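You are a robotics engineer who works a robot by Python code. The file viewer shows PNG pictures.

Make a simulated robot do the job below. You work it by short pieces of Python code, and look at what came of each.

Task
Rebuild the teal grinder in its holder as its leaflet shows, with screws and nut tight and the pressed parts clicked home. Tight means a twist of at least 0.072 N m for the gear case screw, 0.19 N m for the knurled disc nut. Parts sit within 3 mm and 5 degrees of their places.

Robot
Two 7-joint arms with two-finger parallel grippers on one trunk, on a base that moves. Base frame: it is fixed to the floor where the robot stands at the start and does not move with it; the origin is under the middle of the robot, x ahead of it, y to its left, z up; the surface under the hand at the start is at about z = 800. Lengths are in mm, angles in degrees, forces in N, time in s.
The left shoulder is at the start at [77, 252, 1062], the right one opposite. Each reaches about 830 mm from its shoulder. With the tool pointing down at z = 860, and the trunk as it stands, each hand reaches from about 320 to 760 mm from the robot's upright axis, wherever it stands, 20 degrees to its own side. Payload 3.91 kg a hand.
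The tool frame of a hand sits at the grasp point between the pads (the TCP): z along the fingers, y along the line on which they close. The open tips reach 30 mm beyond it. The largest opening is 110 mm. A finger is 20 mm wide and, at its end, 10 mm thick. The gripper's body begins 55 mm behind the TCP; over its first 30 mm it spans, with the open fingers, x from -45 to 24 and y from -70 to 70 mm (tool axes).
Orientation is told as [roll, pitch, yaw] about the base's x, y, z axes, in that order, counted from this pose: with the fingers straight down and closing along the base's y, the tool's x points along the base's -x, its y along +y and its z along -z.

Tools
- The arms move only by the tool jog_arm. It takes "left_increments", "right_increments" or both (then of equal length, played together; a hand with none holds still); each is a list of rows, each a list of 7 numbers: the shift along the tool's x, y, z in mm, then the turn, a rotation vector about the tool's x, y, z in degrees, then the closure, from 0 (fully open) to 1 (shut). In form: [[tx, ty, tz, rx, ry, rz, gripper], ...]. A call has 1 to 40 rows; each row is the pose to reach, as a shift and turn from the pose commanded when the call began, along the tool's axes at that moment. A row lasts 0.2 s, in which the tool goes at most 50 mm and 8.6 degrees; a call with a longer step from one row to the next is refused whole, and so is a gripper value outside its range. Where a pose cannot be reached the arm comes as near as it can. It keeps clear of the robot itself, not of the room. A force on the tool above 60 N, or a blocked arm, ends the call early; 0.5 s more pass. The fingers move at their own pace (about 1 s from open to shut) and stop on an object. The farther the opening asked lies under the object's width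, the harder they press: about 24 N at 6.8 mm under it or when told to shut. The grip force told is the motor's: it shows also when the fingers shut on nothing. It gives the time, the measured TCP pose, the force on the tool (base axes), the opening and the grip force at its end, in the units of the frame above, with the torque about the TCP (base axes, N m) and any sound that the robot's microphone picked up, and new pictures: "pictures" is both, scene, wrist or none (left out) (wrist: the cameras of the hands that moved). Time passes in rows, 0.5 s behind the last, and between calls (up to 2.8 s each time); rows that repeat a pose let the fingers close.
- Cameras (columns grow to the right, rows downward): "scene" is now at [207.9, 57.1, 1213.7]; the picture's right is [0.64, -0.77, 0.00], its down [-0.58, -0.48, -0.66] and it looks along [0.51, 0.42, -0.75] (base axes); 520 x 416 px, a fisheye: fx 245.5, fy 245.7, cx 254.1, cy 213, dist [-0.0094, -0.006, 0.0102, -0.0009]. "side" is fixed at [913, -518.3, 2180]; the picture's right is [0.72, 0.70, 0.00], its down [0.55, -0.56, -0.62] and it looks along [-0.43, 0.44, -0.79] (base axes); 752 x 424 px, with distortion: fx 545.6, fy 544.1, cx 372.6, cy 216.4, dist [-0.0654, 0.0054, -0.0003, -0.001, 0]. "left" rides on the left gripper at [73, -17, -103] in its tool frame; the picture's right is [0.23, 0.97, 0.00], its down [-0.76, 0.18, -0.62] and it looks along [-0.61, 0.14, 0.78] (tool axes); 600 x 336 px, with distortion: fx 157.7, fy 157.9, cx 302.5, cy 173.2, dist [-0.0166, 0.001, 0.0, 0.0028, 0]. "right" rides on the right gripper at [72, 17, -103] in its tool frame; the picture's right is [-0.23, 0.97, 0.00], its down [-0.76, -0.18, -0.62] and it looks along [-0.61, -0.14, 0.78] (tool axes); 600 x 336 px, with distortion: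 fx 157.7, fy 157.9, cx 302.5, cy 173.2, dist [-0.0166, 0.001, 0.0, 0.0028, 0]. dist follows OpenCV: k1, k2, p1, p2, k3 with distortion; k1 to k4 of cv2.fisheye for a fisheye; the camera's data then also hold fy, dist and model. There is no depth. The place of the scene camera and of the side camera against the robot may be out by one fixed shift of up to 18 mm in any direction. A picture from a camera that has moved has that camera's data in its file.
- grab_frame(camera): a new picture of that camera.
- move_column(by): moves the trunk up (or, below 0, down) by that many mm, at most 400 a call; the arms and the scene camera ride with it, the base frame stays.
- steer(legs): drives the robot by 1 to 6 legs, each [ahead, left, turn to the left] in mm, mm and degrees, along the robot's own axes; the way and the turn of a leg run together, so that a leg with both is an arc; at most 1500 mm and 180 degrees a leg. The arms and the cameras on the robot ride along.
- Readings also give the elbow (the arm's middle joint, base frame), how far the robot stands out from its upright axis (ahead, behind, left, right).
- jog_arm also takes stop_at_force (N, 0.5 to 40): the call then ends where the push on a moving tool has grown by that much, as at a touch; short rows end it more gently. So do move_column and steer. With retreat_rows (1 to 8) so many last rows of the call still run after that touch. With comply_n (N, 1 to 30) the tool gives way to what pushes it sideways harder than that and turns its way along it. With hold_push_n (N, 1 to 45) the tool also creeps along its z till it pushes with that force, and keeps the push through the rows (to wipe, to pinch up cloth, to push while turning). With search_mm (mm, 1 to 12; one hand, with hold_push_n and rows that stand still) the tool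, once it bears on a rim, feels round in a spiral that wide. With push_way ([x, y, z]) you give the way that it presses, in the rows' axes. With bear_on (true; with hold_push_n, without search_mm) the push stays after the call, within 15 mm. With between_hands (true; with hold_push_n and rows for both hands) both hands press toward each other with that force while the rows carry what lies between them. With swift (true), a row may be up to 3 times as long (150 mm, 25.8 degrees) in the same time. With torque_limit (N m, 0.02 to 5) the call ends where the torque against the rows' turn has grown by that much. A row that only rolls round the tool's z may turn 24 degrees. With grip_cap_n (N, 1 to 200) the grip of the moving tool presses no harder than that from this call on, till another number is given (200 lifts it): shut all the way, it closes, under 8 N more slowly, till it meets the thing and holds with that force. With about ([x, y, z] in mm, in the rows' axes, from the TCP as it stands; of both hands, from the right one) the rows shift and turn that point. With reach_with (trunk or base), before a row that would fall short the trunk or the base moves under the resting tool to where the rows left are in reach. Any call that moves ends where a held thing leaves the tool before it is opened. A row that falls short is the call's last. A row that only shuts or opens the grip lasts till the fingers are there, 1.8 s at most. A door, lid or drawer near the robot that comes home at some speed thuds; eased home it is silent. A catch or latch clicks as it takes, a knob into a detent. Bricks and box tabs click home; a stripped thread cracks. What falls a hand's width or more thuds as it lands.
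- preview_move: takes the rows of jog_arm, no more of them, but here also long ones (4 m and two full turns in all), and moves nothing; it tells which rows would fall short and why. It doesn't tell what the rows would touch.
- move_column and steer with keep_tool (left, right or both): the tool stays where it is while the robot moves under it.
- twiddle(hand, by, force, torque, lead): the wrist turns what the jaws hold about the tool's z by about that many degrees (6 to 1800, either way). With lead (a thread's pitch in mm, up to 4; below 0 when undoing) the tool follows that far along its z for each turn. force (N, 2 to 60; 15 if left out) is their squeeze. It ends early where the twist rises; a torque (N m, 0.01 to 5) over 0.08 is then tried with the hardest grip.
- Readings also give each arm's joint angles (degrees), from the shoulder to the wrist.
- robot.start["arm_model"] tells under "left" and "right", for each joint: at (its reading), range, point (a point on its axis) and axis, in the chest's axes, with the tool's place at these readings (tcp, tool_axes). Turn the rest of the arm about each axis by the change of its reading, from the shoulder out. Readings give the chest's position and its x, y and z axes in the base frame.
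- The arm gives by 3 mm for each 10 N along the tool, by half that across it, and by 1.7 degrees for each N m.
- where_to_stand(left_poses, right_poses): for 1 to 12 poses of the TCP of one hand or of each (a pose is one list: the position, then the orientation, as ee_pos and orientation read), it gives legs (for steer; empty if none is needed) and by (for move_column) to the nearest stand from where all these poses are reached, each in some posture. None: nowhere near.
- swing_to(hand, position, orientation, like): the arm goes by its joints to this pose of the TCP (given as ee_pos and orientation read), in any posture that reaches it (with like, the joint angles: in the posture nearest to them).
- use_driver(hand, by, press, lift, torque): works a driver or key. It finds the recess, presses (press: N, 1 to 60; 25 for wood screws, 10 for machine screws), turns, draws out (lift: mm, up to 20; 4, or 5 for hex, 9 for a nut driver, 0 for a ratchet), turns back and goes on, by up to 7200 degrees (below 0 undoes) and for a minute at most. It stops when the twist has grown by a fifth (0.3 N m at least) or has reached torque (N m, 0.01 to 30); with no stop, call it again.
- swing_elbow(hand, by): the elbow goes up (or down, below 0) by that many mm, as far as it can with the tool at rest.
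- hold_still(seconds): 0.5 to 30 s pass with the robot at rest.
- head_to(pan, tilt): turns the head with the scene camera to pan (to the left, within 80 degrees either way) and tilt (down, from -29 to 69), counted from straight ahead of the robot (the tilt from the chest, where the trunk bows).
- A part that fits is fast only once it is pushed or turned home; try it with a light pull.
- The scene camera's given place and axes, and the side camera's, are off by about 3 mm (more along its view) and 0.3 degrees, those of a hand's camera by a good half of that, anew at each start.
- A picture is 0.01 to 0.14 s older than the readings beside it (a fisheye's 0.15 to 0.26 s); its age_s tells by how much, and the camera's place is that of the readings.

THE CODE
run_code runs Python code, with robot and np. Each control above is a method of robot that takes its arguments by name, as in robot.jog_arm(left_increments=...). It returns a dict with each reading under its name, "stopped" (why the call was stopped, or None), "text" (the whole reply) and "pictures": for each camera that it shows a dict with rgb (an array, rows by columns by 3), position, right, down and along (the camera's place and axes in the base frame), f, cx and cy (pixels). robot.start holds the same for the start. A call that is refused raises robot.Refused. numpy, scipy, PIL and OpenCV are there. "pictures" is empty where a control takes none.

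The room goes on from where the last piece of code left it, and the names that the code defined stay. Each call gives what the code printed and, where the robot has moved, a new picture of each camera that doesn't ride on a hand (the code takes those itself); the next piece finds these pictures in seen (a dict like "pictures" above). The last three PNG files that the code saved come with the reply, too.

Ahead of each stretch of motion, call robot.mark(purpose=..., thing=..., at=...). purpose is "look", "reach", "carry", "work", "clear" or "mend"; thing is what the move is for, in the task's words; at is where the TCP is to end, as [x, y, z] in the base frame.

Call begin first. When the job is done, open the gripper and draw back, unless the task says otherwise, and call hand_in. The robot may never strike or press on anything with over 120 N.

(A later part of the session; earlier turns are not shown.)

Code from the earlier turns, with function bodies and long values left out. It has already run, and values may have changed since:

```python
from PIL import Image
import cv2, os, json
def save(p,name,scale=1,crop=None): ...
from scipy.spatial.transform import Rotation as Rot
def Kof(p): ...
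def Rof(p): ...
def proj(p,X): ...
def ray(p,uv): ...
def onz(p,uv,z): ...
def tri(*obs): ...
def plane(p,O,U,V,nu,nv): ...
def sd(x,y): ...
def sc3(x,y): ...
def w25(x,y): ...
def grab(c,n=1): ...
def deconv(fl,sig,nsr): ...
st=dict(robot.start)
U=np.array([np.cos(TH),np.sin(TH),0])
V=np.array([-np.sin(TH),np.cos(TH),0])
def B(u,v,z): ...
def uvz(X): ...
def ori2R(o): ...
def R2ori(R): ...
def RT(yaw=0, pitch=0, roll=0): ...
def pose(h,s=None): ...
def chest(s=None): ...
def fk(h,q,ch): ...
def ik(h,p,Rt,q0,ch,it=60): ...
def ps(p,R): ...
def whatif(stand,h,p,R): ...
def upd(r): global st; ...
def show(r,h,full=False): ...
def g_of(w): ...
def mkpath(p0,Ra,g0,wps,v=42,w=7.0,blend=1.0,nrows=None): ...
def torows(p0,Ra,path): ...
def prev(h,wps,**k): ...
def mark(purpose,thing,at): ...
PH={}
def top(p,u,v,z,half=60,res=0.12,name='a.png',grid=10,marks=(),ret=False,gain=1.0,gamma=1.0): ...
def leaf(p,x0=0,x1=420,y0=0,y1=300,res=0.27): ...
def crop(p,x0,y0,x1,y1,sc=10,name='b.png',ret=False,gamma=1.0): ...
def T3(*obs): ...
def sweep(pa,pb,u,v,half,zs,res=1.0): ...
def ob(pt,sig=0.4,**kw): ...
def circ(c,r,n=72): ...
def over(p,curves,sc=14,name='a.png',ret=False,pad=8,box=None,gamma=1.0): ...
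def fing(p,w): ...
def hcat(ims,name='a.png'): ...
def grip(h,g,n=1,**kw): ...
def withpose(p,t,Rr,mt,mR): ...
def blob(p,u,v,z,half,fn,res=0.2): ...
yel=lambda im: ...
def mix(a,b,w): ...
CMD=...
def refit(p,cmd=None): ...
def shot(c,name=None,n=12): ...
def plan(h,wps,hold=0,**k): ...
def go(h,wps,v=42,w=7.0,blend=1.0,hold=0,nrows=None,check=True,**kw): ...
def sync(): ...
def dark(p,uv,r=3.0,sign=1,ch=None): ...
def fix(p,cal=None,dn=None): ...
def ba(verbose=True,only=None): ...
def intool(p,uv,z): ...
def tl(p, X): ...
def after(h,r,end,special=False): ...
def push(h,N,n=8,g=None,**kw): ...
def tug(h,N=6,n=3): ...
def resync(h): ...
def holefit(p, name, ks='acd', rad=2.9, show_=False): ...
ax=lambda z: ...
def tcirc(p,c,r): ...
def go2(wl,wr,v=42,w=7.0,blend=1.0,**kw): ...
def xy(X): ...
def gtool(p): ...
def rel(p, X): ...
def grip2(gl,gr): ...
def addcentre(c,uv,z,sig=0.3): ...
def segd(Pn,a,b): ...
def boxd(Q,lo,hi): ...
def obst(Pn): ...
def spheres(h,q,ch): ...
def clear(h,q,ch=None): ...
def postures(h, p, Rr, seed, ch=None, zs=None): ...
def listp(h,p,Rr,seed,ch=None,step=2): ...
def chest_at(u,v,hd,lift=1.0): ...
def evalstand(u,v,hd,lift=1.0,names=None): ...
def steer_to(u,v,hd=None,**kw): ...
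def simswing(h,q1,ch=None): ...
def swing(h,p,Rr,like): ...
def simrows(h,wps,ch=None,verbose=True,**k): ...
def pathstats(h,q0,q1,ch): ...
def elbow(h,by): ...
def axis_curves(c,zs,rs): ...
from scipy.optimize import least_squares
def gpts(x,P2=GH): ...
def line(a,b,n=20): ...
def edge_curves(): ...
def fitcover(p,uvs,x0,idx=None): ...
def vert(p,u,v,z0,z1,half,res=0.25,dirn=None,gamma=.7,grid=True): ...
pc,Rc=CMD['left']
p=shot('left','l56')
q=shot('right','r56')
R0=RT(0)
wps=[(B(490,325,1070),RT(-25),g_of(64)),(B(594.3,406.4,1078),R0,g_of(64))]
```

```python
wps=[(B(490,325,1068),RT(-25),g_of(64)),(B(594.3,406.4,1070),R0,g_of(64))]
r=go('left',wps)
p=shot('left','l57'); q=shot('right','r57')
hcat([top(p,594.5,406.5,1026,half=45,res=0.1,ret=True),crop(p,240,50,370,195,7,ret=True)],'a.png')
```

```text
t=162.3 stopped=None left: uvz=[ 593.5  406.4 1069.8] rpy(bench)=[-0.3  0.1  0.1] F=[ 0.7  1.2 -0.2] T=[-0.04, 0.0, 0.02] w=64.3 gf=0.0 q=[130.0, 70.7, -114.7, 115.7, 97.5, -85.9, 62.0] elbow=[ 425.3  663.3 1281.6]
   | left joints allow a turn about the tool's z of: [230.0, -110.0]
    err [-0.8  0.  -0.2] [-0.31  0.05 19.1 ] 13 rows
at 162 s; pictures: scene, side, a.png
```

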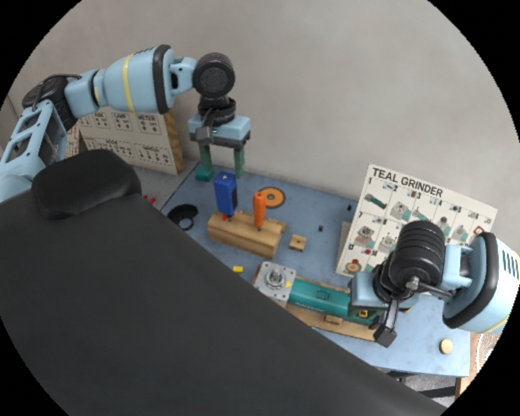

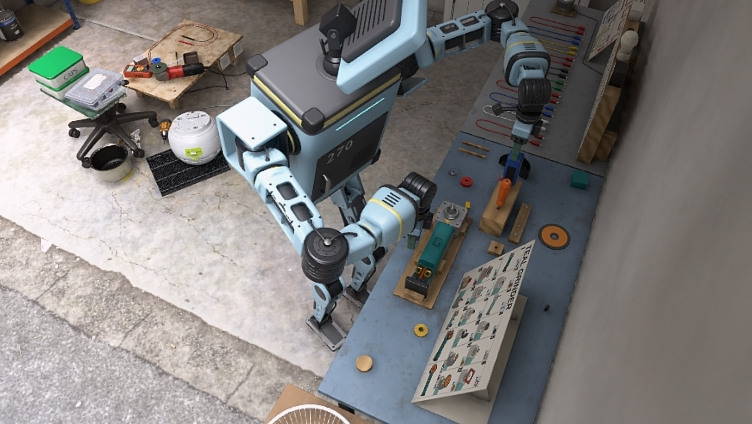

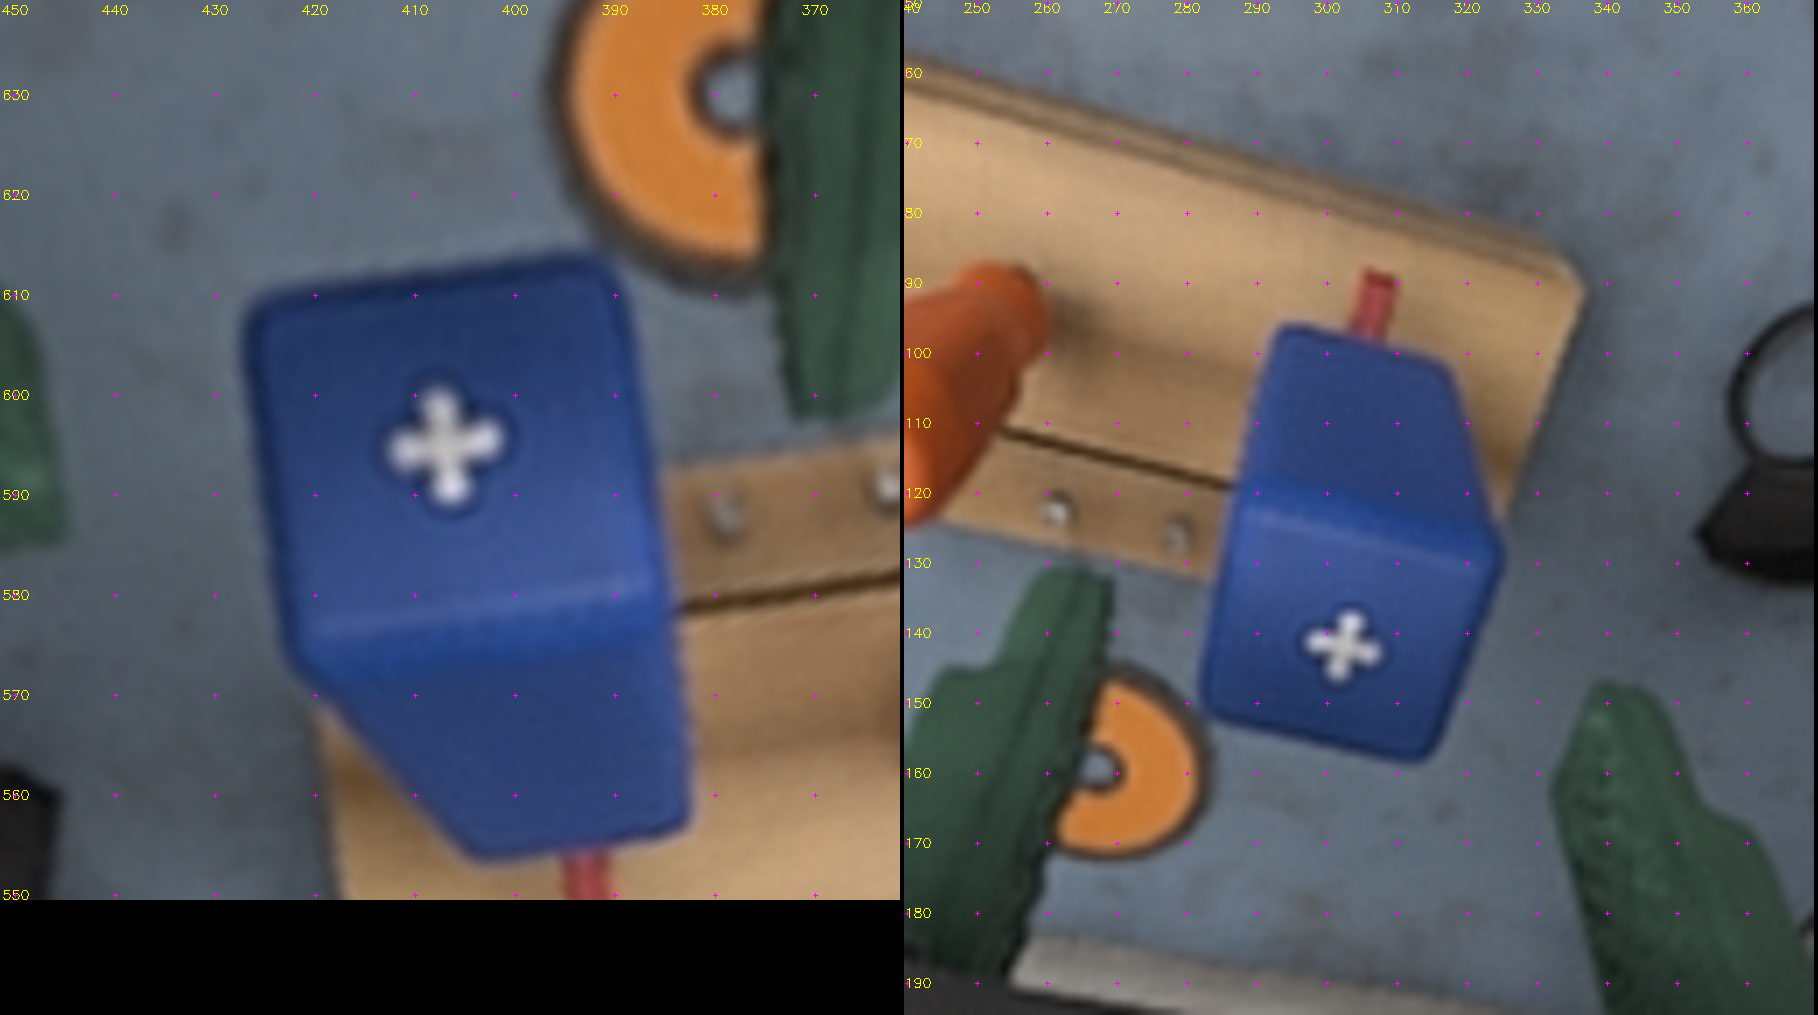

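```python
R0=np.diag([-1.,1.,-1.])
RD=RT(0)
CMD['left']=mix((B(594.3,406.4,1070),RD),pose('left'),0.3)
print(st['left_orientation'],R2ori(CMD['left'][1]),R2ori(CMD['right'][1]),st['right_orientation'])
p=shot('left','l57'); q=shot('right','r57')
print(uvz(onz(p,(302.4,142.0),1026)),uvz(p['tool'][0]))
hcat([top(p,594.5,406.5,1026,half=45,res=0.1,ret=True),vert(q,595,406.7,850,1060,50,0.22)],'a.png')
```

```text
[-0.3, 0.1, 19.1] [-0.09001828  0.029945   19.03005495] [-0.2  0.2 28.8] [-0.3, 0.2, 28.8]
[ 595.1  406.8 1026. ] [ 593.9  406.8 1070.3]
at 162 s; pictures: a.png
```

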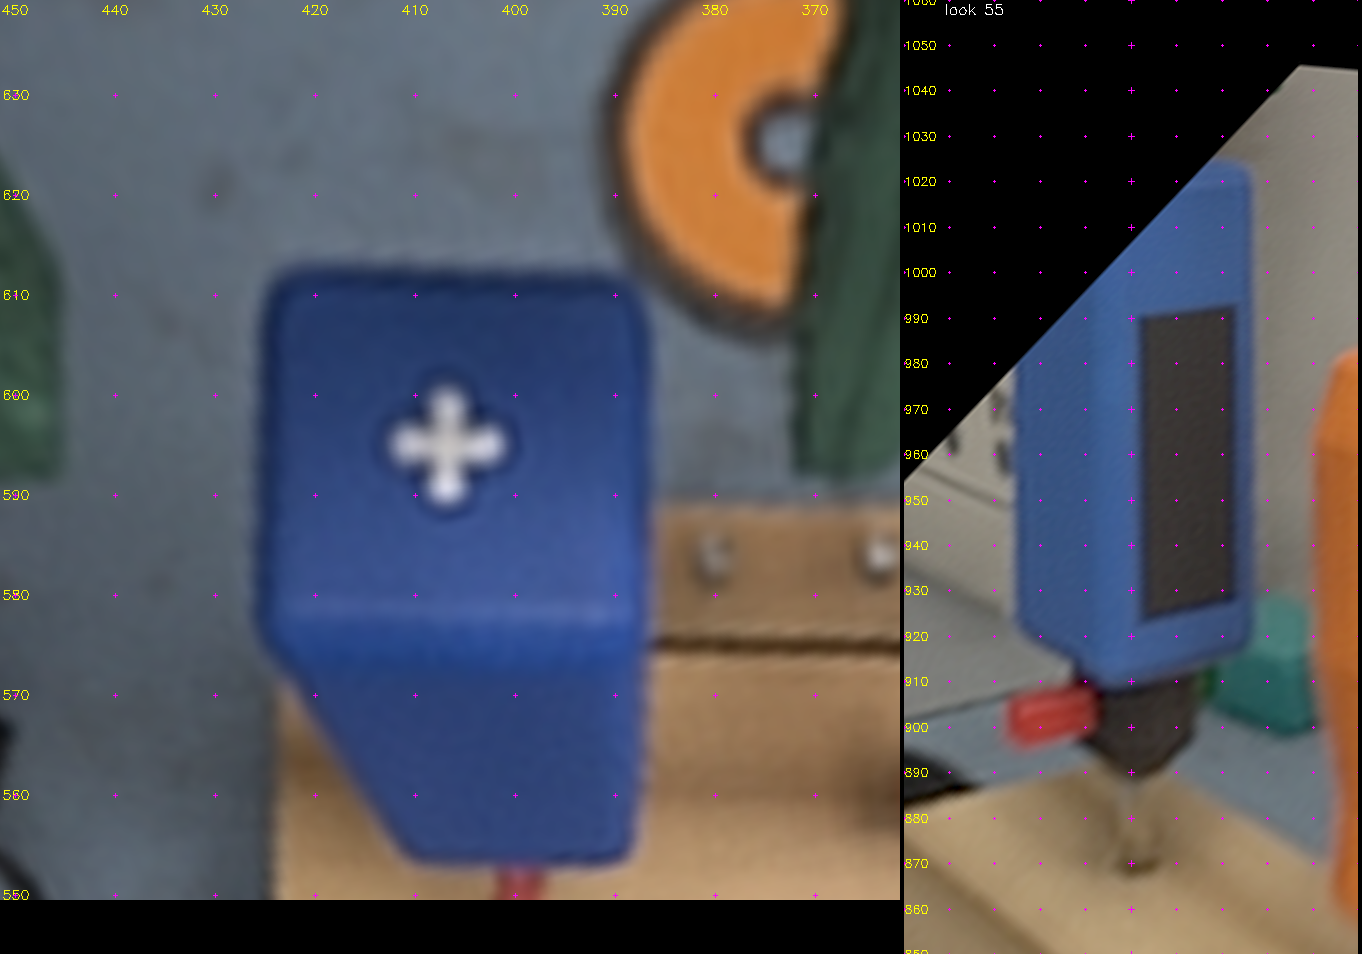

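```python
r=go('left',[(B(595.1,406.7,979),RD,g_of(56))],v=30)
r=go('left',[(B(595.1,406.7,968),RD,g_of(50))],v=3,stop_at_force=3)
p=shot('left','l58'); q=shot('right','r58')
hcat([crop(p,220,40,390,215,5,ret=True),vert(q,595,406.7,850,1060,50,0.22)],'a.png')
```

```text
t=164.0 stopped=None left: uvz=[594.1 406.6 980. ] rpy(bench)=[0.1 0.2 0. ] F=[-0.4  0.3 -0.6] T=[-0.01, 0.01, 0.0] w=55.8 gf=0.0 q=[119.5, 69.0, -119.8, 114.5, 88.8, -74.0, 63.2] elbow=[ 436.2  653.6 1256.1]
   | left joints allow a turn about the tool's z of: [230.0, -100.0]
    err [-1.  -0.1  1. ] [ 0.03  0.22 -0.  ] 6 rows
t=165.8 stopped=stopped in row 6 (left hand): the force on the tool changed by as much as was asked; the commanded pose now lies on the row's line, as far along as the tool got left: uvz=[594.2 406.6 970.1] rpy(bench)=[0.1 0.2 0.1] F=[-0.6  0.1  0.8] T=[0.04, -0.06, 0.02] w=50.9 gf=0.1 q=[118.3, 68.7, -120.0, 114.1, 88.0, -72.9, 63.3] elbow=[ 435.7  654.2 1254.5]
   | left joints allow a turn about the tool's z of: [230.0, -100.0]
   | stopped in row 6 (left hand): the force on the tool changed by as much as was asked; the commanded pose now lies on the row's line, as far along as the tool got
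    err [-0.9 -0.1  2.1] [0.03 0.22 0.1 ] 6 rows
at 166 s; pictures: scene, side, a.png
```

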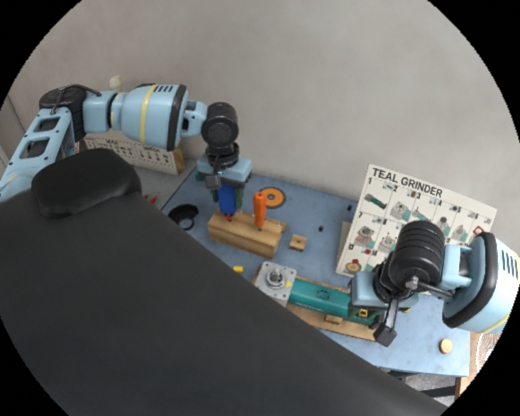

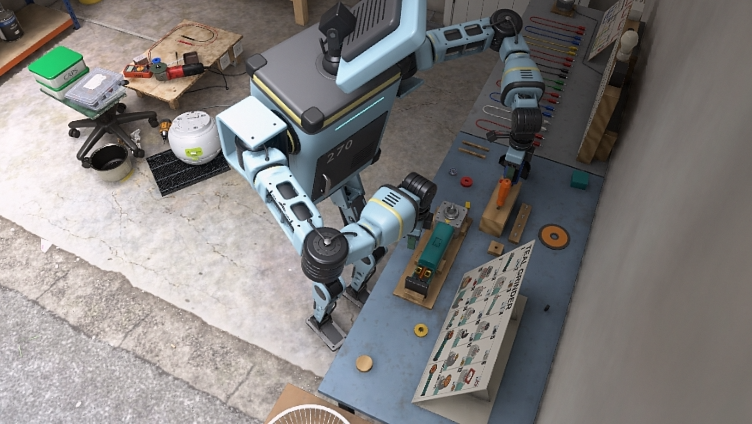

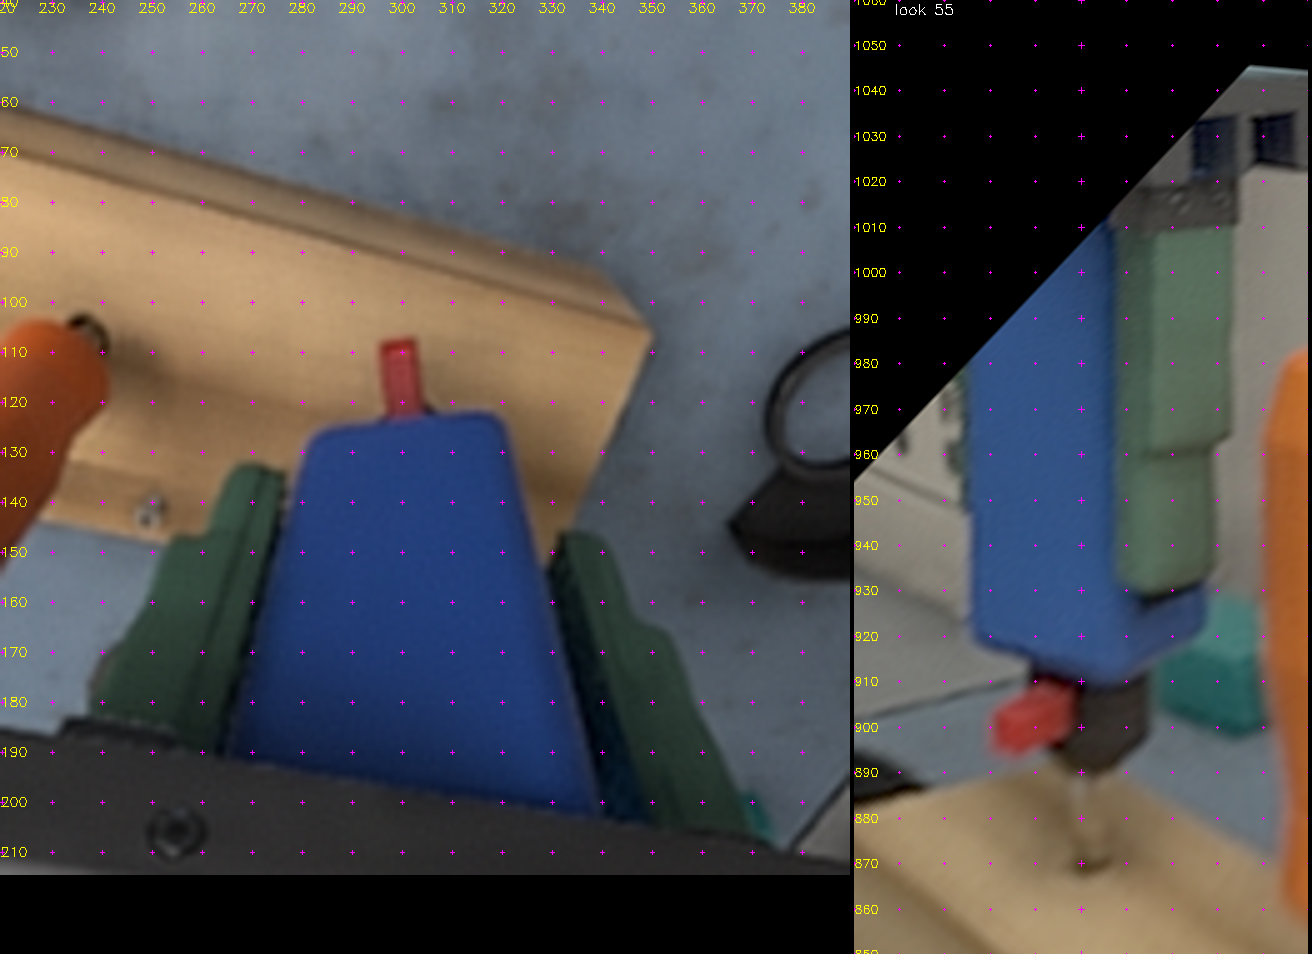

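```python
pc,Rc=CMD['left']
r=go('left',[(pc+B(0.7,0,0.4),RD,1.0)],v=5,hold=2)
p=shot('left','l59'); q=shot('right','r59')
hcat([crop(p,220,40,390,215,5,ret=True),vert(q,595,406.7,850,1060,50,0.22)],'a.png')
```

```text
t=167.5 stopped=None left: uvz=[594.4 406.5 970.1] rpy(bench)=[0.1 0.2 0.1] F=[-3.2  1.6  0.4] T=[0.04, 0.32, 0.04] w=50.4 gf=23.4 q=[118.2, 68.6, -119.9, 113.9, 88.1, -72.9, 63.3] elbow=[ 435.7  654.2 1254.5]
   | left joints allow a turn about the tool's z of: [230.0, -100.0]
    err [-0.5 -0.1 -0.4] [0.03 0.22 0.1 ] 6 rows
at 168 s; pictures: scene, side, a.png
```

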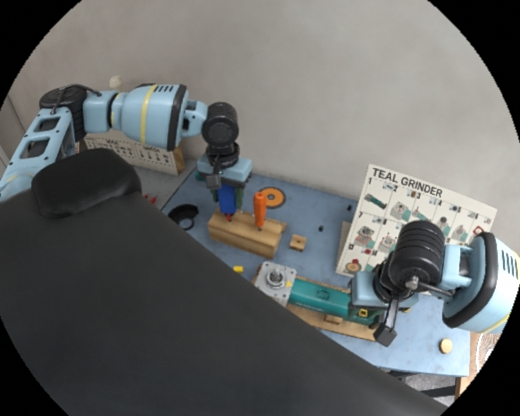

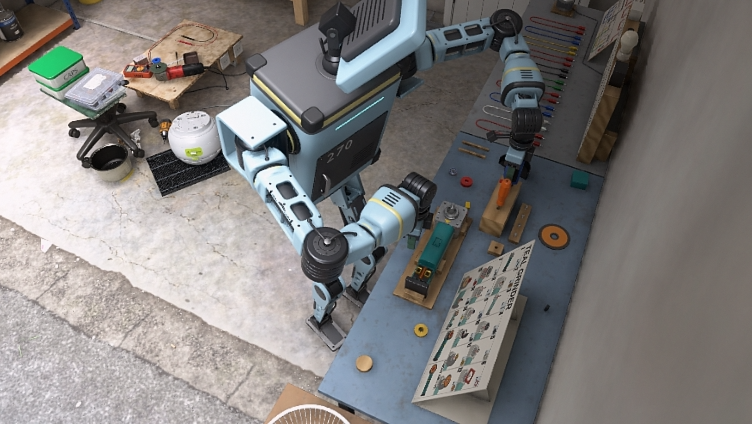

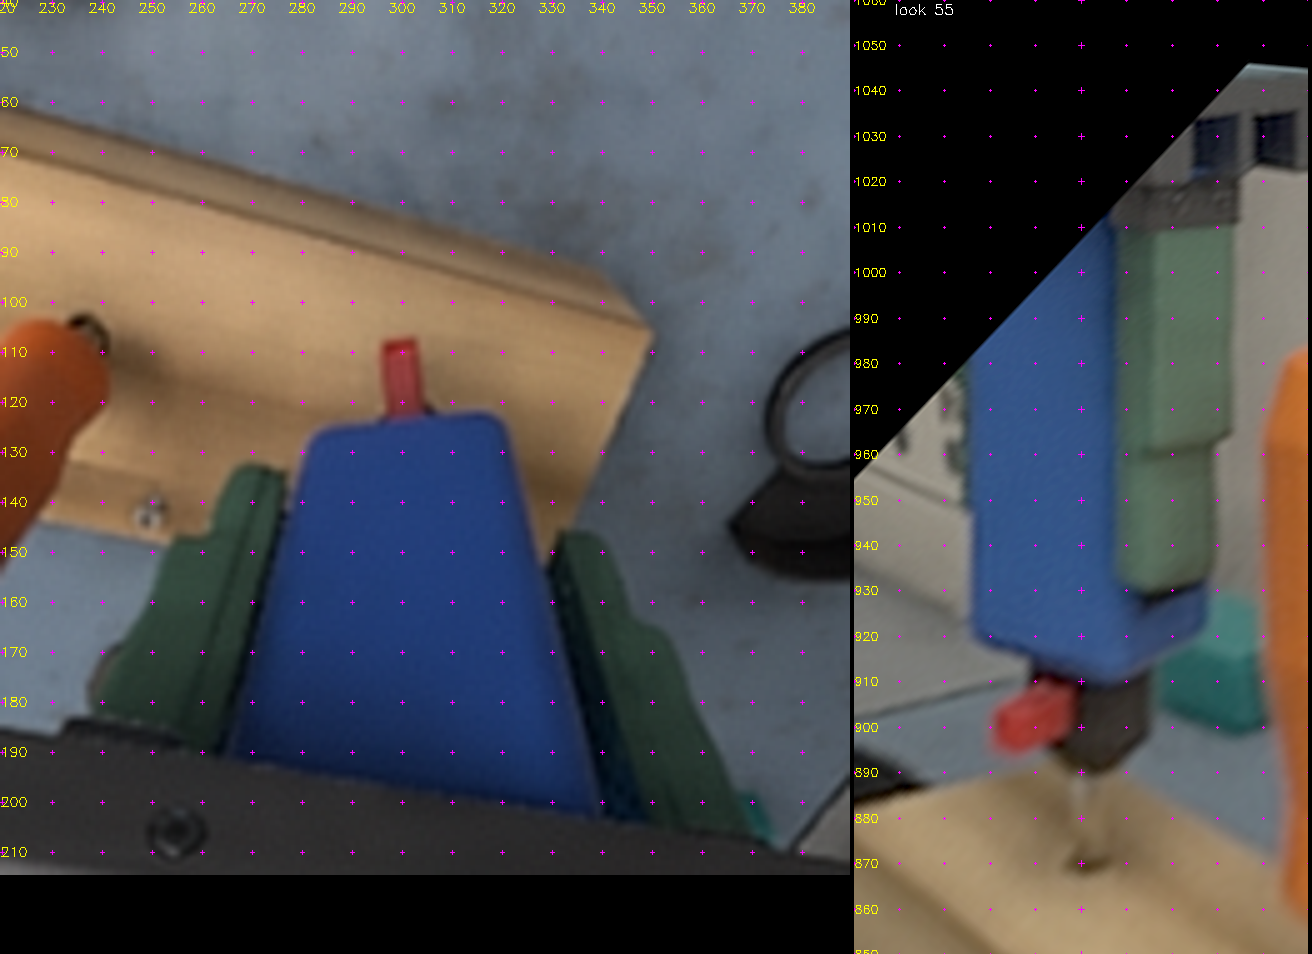

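```python
p=PH['l59'];q=PH['r59']
hcat([top(p,585,406.7,917,half=40,res=0.1,ret=True),top(p,585,406.7,911,half=40,res=0.1,ret=True)],'a.png')
a,b=uvz(onz(p,(287,124.9),917)),uvz(onz(p,(314,122.2),917)); print(a,b,np.degrees(np.arctan2(-(b-a)[0],(b-a)[1])))
a,b=uvz(onz(p,(299.2,108.5),910)),uvz(onz(p,(300.8,122.5),910)); print(a,b,np.degrees(np.arctan2((b-a)[1],(b-a)[0])))
```

```text
[585.2 388.1 917. ] [576.1 414.5 917. ] 19.018917293784853
[568.3 397.2 910. ] [582.1 402.  910. ] 19.179008025810674
at 168 s; pictures: a.png
```

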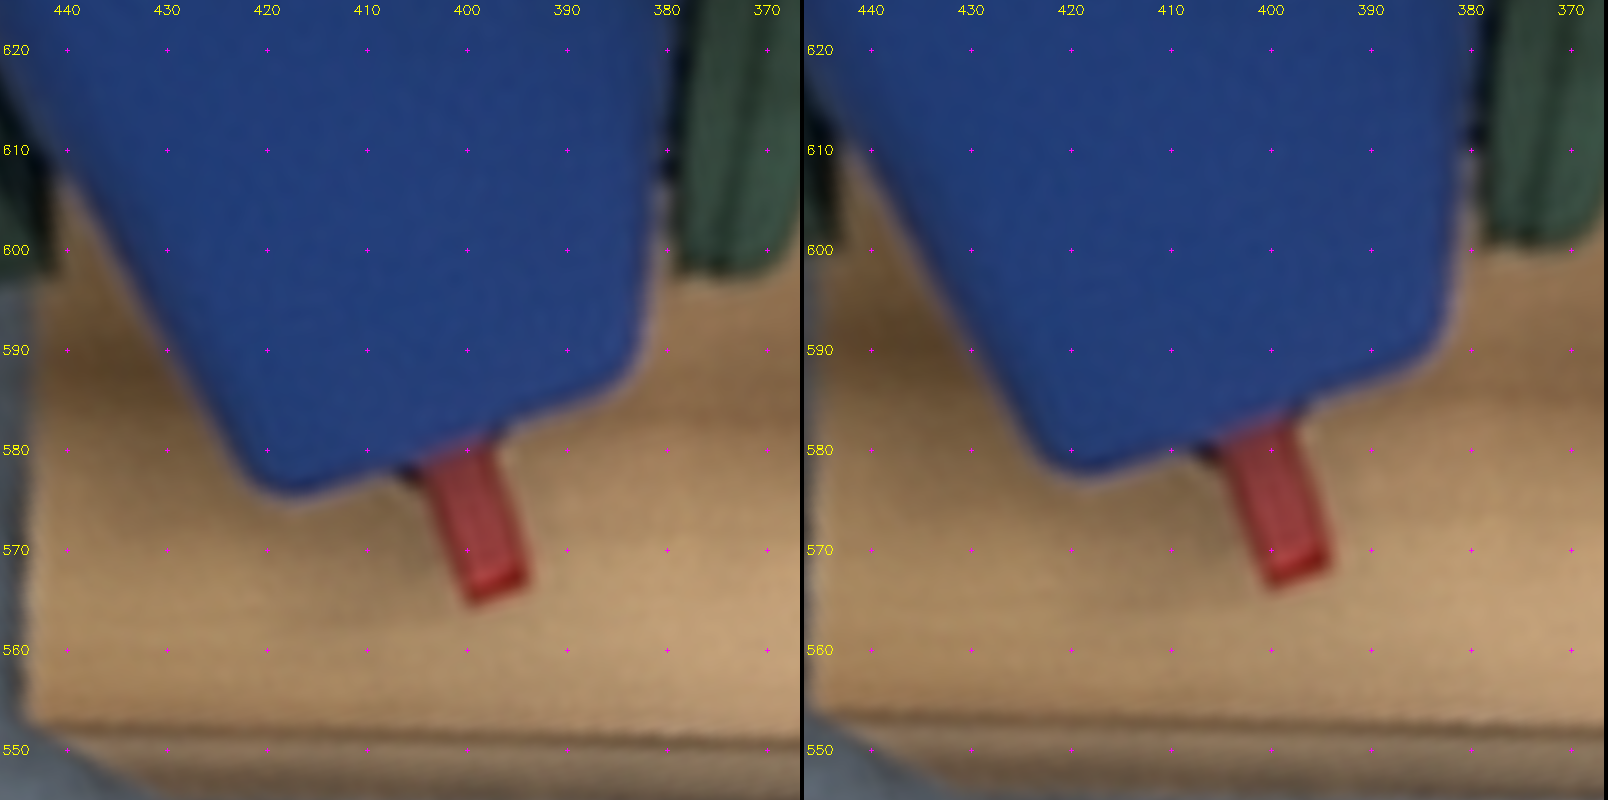

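```python
mark('mend','electric driver',B(595,406.7,971.3))
R19=RT(19.1)
r=go('left',[(B(595.0,406.7,971.3),RD,g_of(57)),(B(595.0,406.7,971.3),RT(1),g_of(58)),(B(595.0,406.7,971.3),R19,g_of(54))],v=5,w=6,blend=0)
p=shot('left','l60'); q=shot('right','r60')
def drv_curves(c0,c1,yaw,z0=916,z1=1026):
    e1=B(np.cos(np.radians(yaw)),np.sin(np.radians(yaw)),0); e2=np.cross([0,0,1],e1); out=[]
    a0=B(*c0,z0);a1=B(*c1,z1)
    out.append(np.array([a0+20*(s*e1+t*e2) for s,t in((1,1),(1,-1),(-1,-1),(-1,1),(1,1))]))
    for s,t in((1,-1),(-1,-1),(-1,1)): out.append(np.array([a0+(a1-a0)*k+18.7*(s*e1+t*e2) for k in np.linspace(0,1,12)]))
    return out
cv=drv_curves((595,406.7),(595,406.7),19.1)
hcat([over(p,cv,6,box=(235,95,370,215),ret=True),vert(PH['r57'],595,406.7,850,1060,40,0.22),vert(q,595,406.7,850,1060,40,0.22)],'a.png')
```

```text
t=169.8 stopped=None left: uvz=[593.5 407.3 972.6] rpy(bench)=[ 0.1 -0.1 18.9] F=[-0.4 -0.1 -0.3] T=[0.01, -0.01, -0.03] w=54.2 gf=0.1 q=[117.2, 69.0, -118.4, 114.2, 87.5, -73.4, 82.3] elbow=[ 433.7  654.1 1251.4]
   | left joints allow a turn about the tool's z of: [250.0, -90.0]
    err [-1.5  0.6  1.3] [ 0.14 -0.02 -0.2 ] 8 rows
at 170 s; pictures: scene, side, a.png
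```

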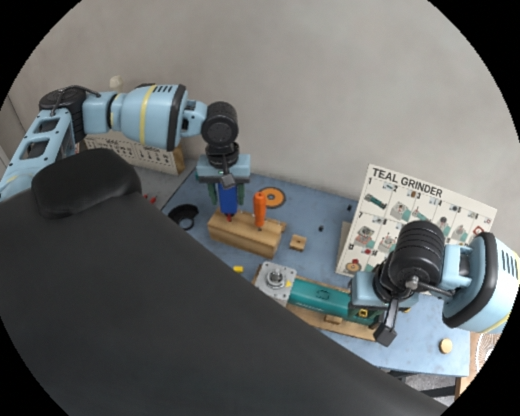

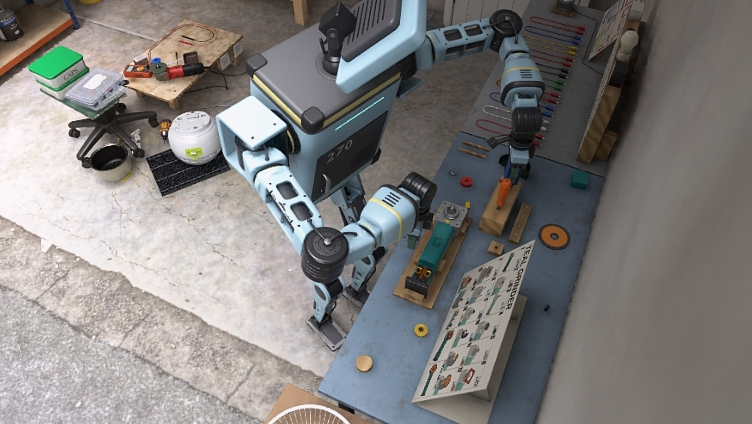

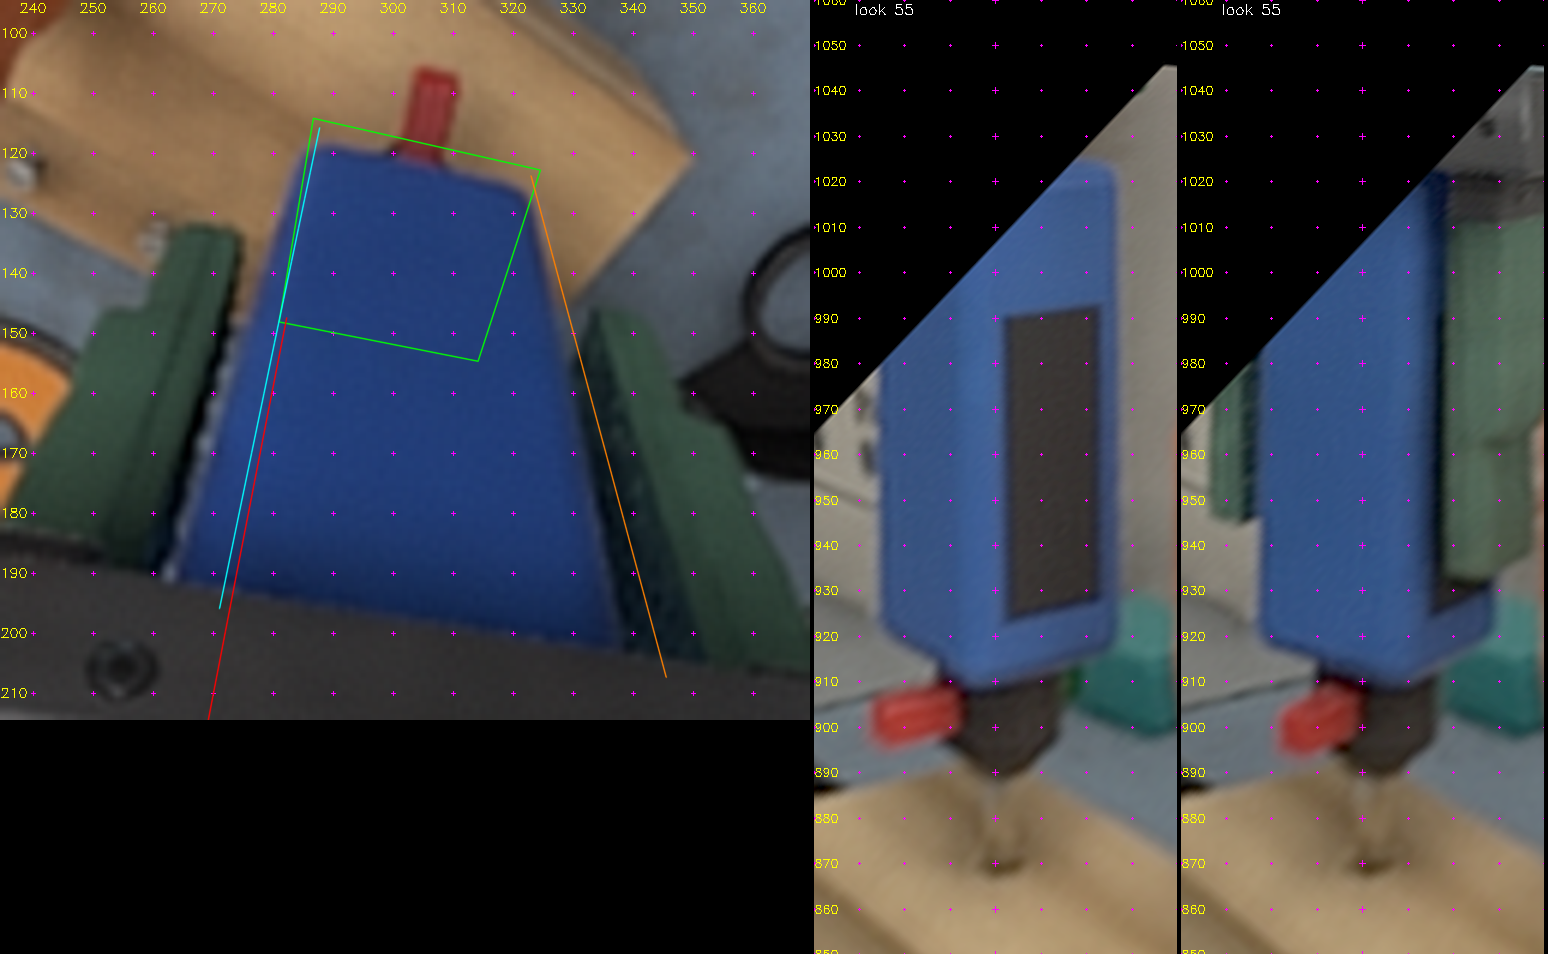

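```python
from scipy.spatial import ConvexHull
from scipy.optimize import minimize
def blue(p):
    f=p['fl'].astype(float); return (f[...,2]-f[...,0])/(f.sum(2)+20)
def edgepts(p,seeds,half=4):
    # seeds: (x,y,dx,dy) pointing outwards from blue; returns sub-pixel half-level crossing
    g=blue(p).astype(np.float32); out=[]
    for x,y,dx,dy in seeds:
        t=np.linspace(-half,half,81); s=cv2.remap(g,(x+dx*t).astype(np.float32)[None],(y+dy*t).astype(np.float32)[None],cv2.INTER_LINEAR)[0]
        d=np.clip(-np.gradient(s),0,None)**3; out.append((x+dx*(t*d).sum()/d.sum(),y+dy*(t*d).sum()/d.sum()))
    return np.array(out)
def sdbox(Pn,a,b,h,r):
    d=np.abs(Pn)-np.array([a-r,b-r,h-r]); return np.linalg.norm(np.maximum(d,0),axis=-1)+np.minimum(d.max(-1),0)-r
def silres(p,uvs,c,Rb,shape):
    out=[]
    for uv in uvs:
        d=ray(p,uv); t0=(c-p['position'])@d; t=np.linspace(t0-90,t0+90,721)
        Pn=(p['position']+t[:,None]*d-c)@Rb; out.append(sdbox(Pn,*shape).min())
    return np.array(out)
def Rb_of(yaw,lu,lv): return Rot.from_rotvec(np.radians(lu)*V-np.radians(lv)*U).as_matrix()@Rot.from_euler('z',yaw+19,degrees=True).as_matrix()
def autoseeds(p,c,Rb,shape,box,step=5):
    g=blue(p); x0,y0,x1,y1=box; m=(g>0.2).astype(np.uint8); n,lab=cv2.connectedComponents(m)
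    uv=proj(p,c-[0,0,25])[0].round().astype(int); m=(lab==lab[uv[1],uv[0]]).astype(np.uint8)
    cs=cv2.findContours(m,cv2.RETR_EXTERNAL,cv2.CHAIN_APPROX_NONE)[0][0][:,0,:]; sd=[]
    for i in range(0,len(cs),step):
        x,y=cs[i]
        if not(x0<=x<=x1 and y0<=y<=y1): continue
        t=cs[(i+3)%len(cs)]-cs[i-3]; nn=np.array([-t[1],t[0]],float); nn/=np.linalg.norm(nn)+1e-9
        if m[int(round(y+3*nn[1])),int(round(x+3*nn[0]))]: nn=-nn
        sd.append((x,y,*nn))
    return edgepts(p,sd,2.5)
c0=B(595,406.7,971); sh=(19.5,20,55,4)
E={}
for k,box in(('l57',(270,90,335,165)),('l56',(460,130,595,270)),('r57',(490,195,595,315)),('l60',(255,110,345,186)),('r60',(490,195,595,315))):
    E[k]=autoseeds(PH[k],c0,None,sh,box); print(k,len(E[k]))
ref=['l57','l56','r57']
s_=least_squares(lambda x:np.concatenate([silres(PH[k],E[k],B(*x[:3]),Rb_of(0,0,0),x[3:7]) for k in ref]),[595,406.7,971,19.5,20,55,4],loss='cauchy',f_scale=0.5,diff_step=1e-4,x_scale=1.0); print(s_.x.round(2),np.median(np.abs(s_.fun)).round(2)); shp=s_.x[3:7]; cz=s_.x[2]
s2=least_squares(lambda x:np.concatenate([silres(PH[k],E[k],B(595+x[0],406.7+x[1],cz),Rb_of(19+x[2],x[3],x[4]),shp) for k in('l60','r60')]),[2,-2,0.1,1,-1],loss='cauchy',f_scale=0.5,diff_step=1e-2); print(s2.x.round(2),s2.fun.round(1)); print(uvz(PH['l60']['tool'][0]))
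```

```text
l57 32
l56 54
r57 64
l60 32
r60 38
[595.25 406.71 971.59  17.75  19.51  52.55  -9.77] 0.46
[ 1.37 -1.7  -0.1   0.32 -0.93] [-0.4 -0.3 -0.3 -0.1 -0.1  0.   0.1  0.1  0.1  0.2  0.1  0.1  0.   0.
  1.9  1.5  1.9  0.6 -0.   0.1 -0.2 -0.2 -0.1 -0.2 -0.2 -0.6  0.1  0.1
  0.3  0.2  0.2 -0.2 -0.9 -1.   0.   1.1  1.3  0.4 -0.6 -0.5  1.3 -4.5
 -8.2 -8.2 -8.2 -8.2 -8.1 -8.2 -8.1 -8.1 -8.1 -8.  -7.6 -7.6 -7.5 -7.7
 -7.6 -3.7 -0.1 -0.8 -0.1  0.4  0.2  0.5 -1.1 -1.9 -1.7 -1.7 -1.7 -1. ]
[594.1 407.4 972.4]
at 170 s; pictures: none, as the robot has not moved
```

```python
def showpts(p,pts,box,sc):
    im=crop(p,*box,sc,ret=True,gamma=.7)
    for i,(x,y) in enumerate(pts):
        c=(int((x-box[0]+.5)*sc),int((y-box[1]+.5)*sc)); cv2.circle(im,c,2,(0,255,0),-1)
        if i%3==0: cv2.putText(im,str(i),(c[0]+4,c[1]),0,0.4,(255,255,255),1)
    return im
hcat([showpts(PH['l57'],E['l57'],(270,85,335,165),7),showpts(PH['l56'],E['l56'],(460,130,600,270),5),showpts(PH['r57'],E['r57'],(490,195,600,320),6)],'a.png')
hcat([showpts(PH['l60'],E['l60'],(250,100,350,205),7),showpts(PH['r60'],E['r60'],(490,195,600,320),6)],'b.png')
```

```text
at 170 s; pictures: a.png, b.png
```

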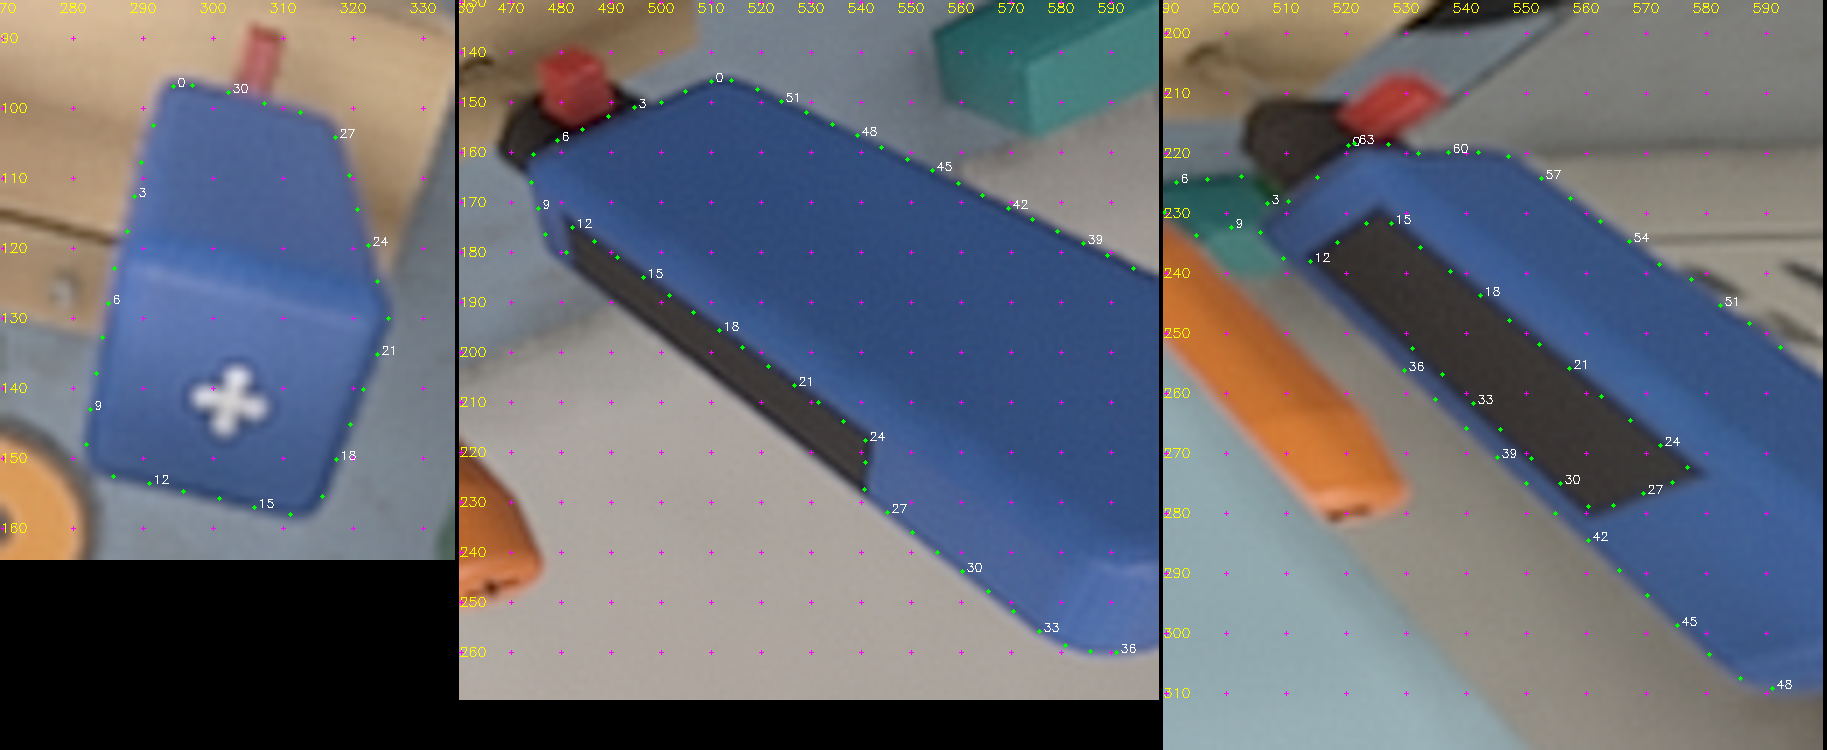

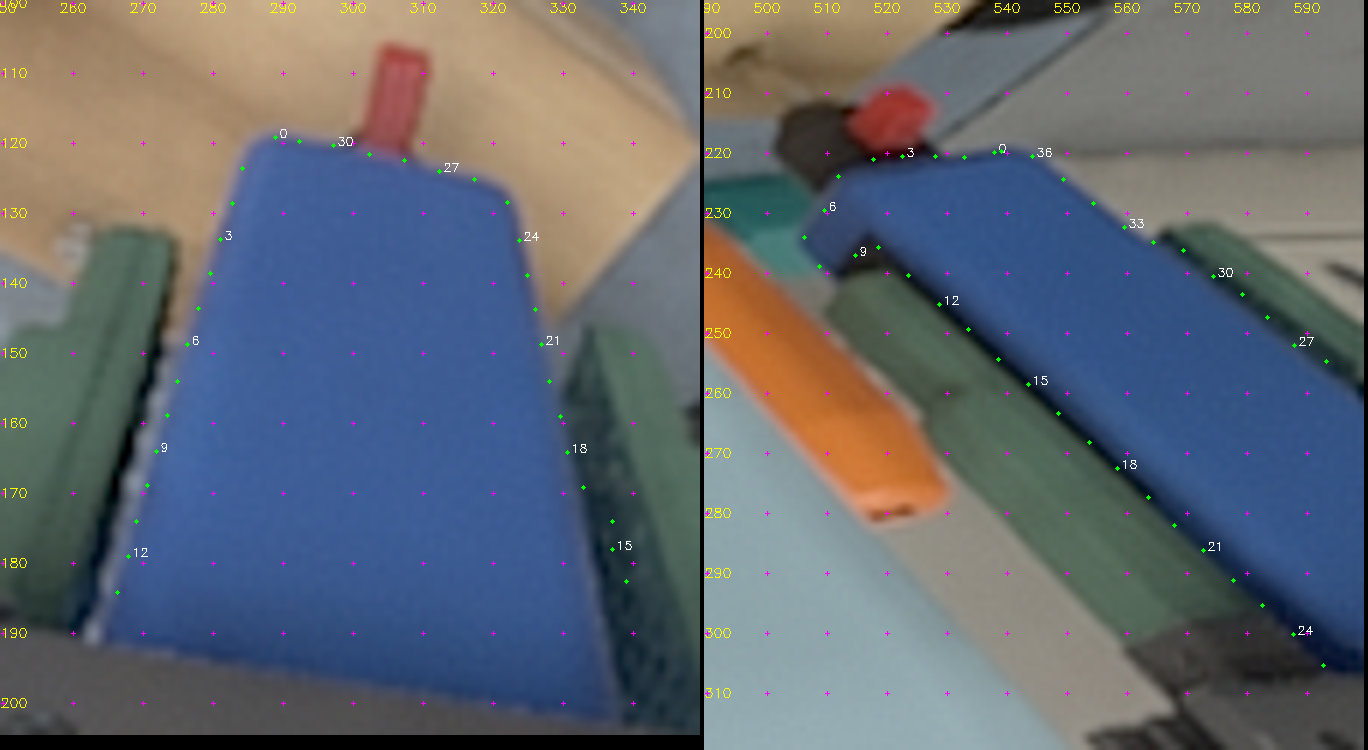

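```python
E2={'l57':E['l57'],'l56':E['l56'][np.r_[0:11,27:54]],'r57':E['r57'][np.r_[0:2,36:64]],'l60':E['l60'][np.r_[0:14,20:32]],'r60':E['r60'][np.r_[0:9,33:38]]}
E2['l60']=np.vstack([E2['l60'],[(332.0,177),(334.2,188),(336.2,198)]]); E2['r60']=np.vstack([E2['r60'],[(575,243.5),(590,254.3)]])
s_=least_squares(lambda x:np.concatenate([silres(PH[k],E2[k],B(595+x[0],406.7+x[1],971+x[2]),Rb_of(0,0,0),x[3:7]) for k in ref]),[0.1,0.1,0.1,19.5,20,55,4],loss='soft_l1',f_scale=0.5,diff_step=1e-2,bounds=([-5,-5,-5,15,15,50,2],[5,5,5,25,25,60,8])); print(s_.x.round(2),np.median(np.abs(s_.fun)).round(2)); shp=s_.x[3:7]; cz=971+s_.x[2]
s2=least_squares(lambda x:np.concatenate([silres(PH[k],E2[k],B(595+x[0],406.7+x[1],cz),Rb_of(19+x[2],x[3],x[4]),shp) for k in('l60','r60')]),[2,-2,0.1,1,-1],loss='soft_l1',f_scale=0.5,diff_step=1e-2); print(s2.x.round(2),s2.fun.round(1)); print(uvz(PH['l60']['tool'][0]),uvz(CMD['left'][0]))
```

```text
[ 0.73  0.38 -0.11 19.31 20.2  53.38  4.25] 0.25
[ 2.62 -1.6  -2.69  0.34 -1.14] [-0.8 -0.2 -0.2 -0.1 -0.1  0.1  0.2  0.1  0.   0.1  0.   0.  -0.1 -0.1
  0.5  0.4  0.6  0.5  0.4  0.2  1.   0.9  0.9  0.5  0.3 -0.4  0.   0.
  0.  -1.1 -1.3 -0.1  1.1  1.3  0.8 -1.1 -1.   1.  -1.7 -1.5 -1.4 -1.4
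 -1.2 -1.1 -0.7]
[594.1 407.4 972.4] [594.6 406.9 971.7]
at 170 s; pictures: none, as the robot has not moved
```

```python
R18=RT(18,0.5)
r=go('left',[(B(596.6,406.9,971.0),R18,g_of(50))],v=4)
r=grip('left',1.0)
p=shot('left','l61'); q=shot('right','r61')
hcat([crop(p,235,95,370,215,6,ret=True),vert(q,595,406.7,850,1060,40,0.22)],'a.png')
```

```text
t=170.6 stopped=None left: uvz=[596.9 406.3 971.7] rpy(bench)=[-0.1  0.2 18.1] F=[ 0.7 -0.  -0.5] T=[0.0, -0.03, -0.02] w=50.4 gf=0.1 q=[116.9, 68.7, -118.2, 113.2, 88.2, -73.3, 80.7] elbow=[ 437.9  654.3 1250.8]
   | left joints allow a turn about the tool's z of: [250.0, -90.0]
    err [ 0.3 -0.6  0.7] [ 0.1 -0.3  0.1] 2 rows
t=171.6 stopped=None left: uvz=[596.8 406.7 971.9] rpy(bench)=[ 0.2  0.4 18.1] F=[ 0.2 -0.6  0.4] T=[0.01, 0.05, 0.0] w=41.9 gf=24.1 q=[117.0, 68.7, -118.2, 113.3, 88.2, -73.5, 80.8] elbow=[ 434.7  654.7 1249.4]
   | left joints allow a turn about the tool's z of: [250.0, -90.0]
at 172 s; pictures: scene, side, a.png
```

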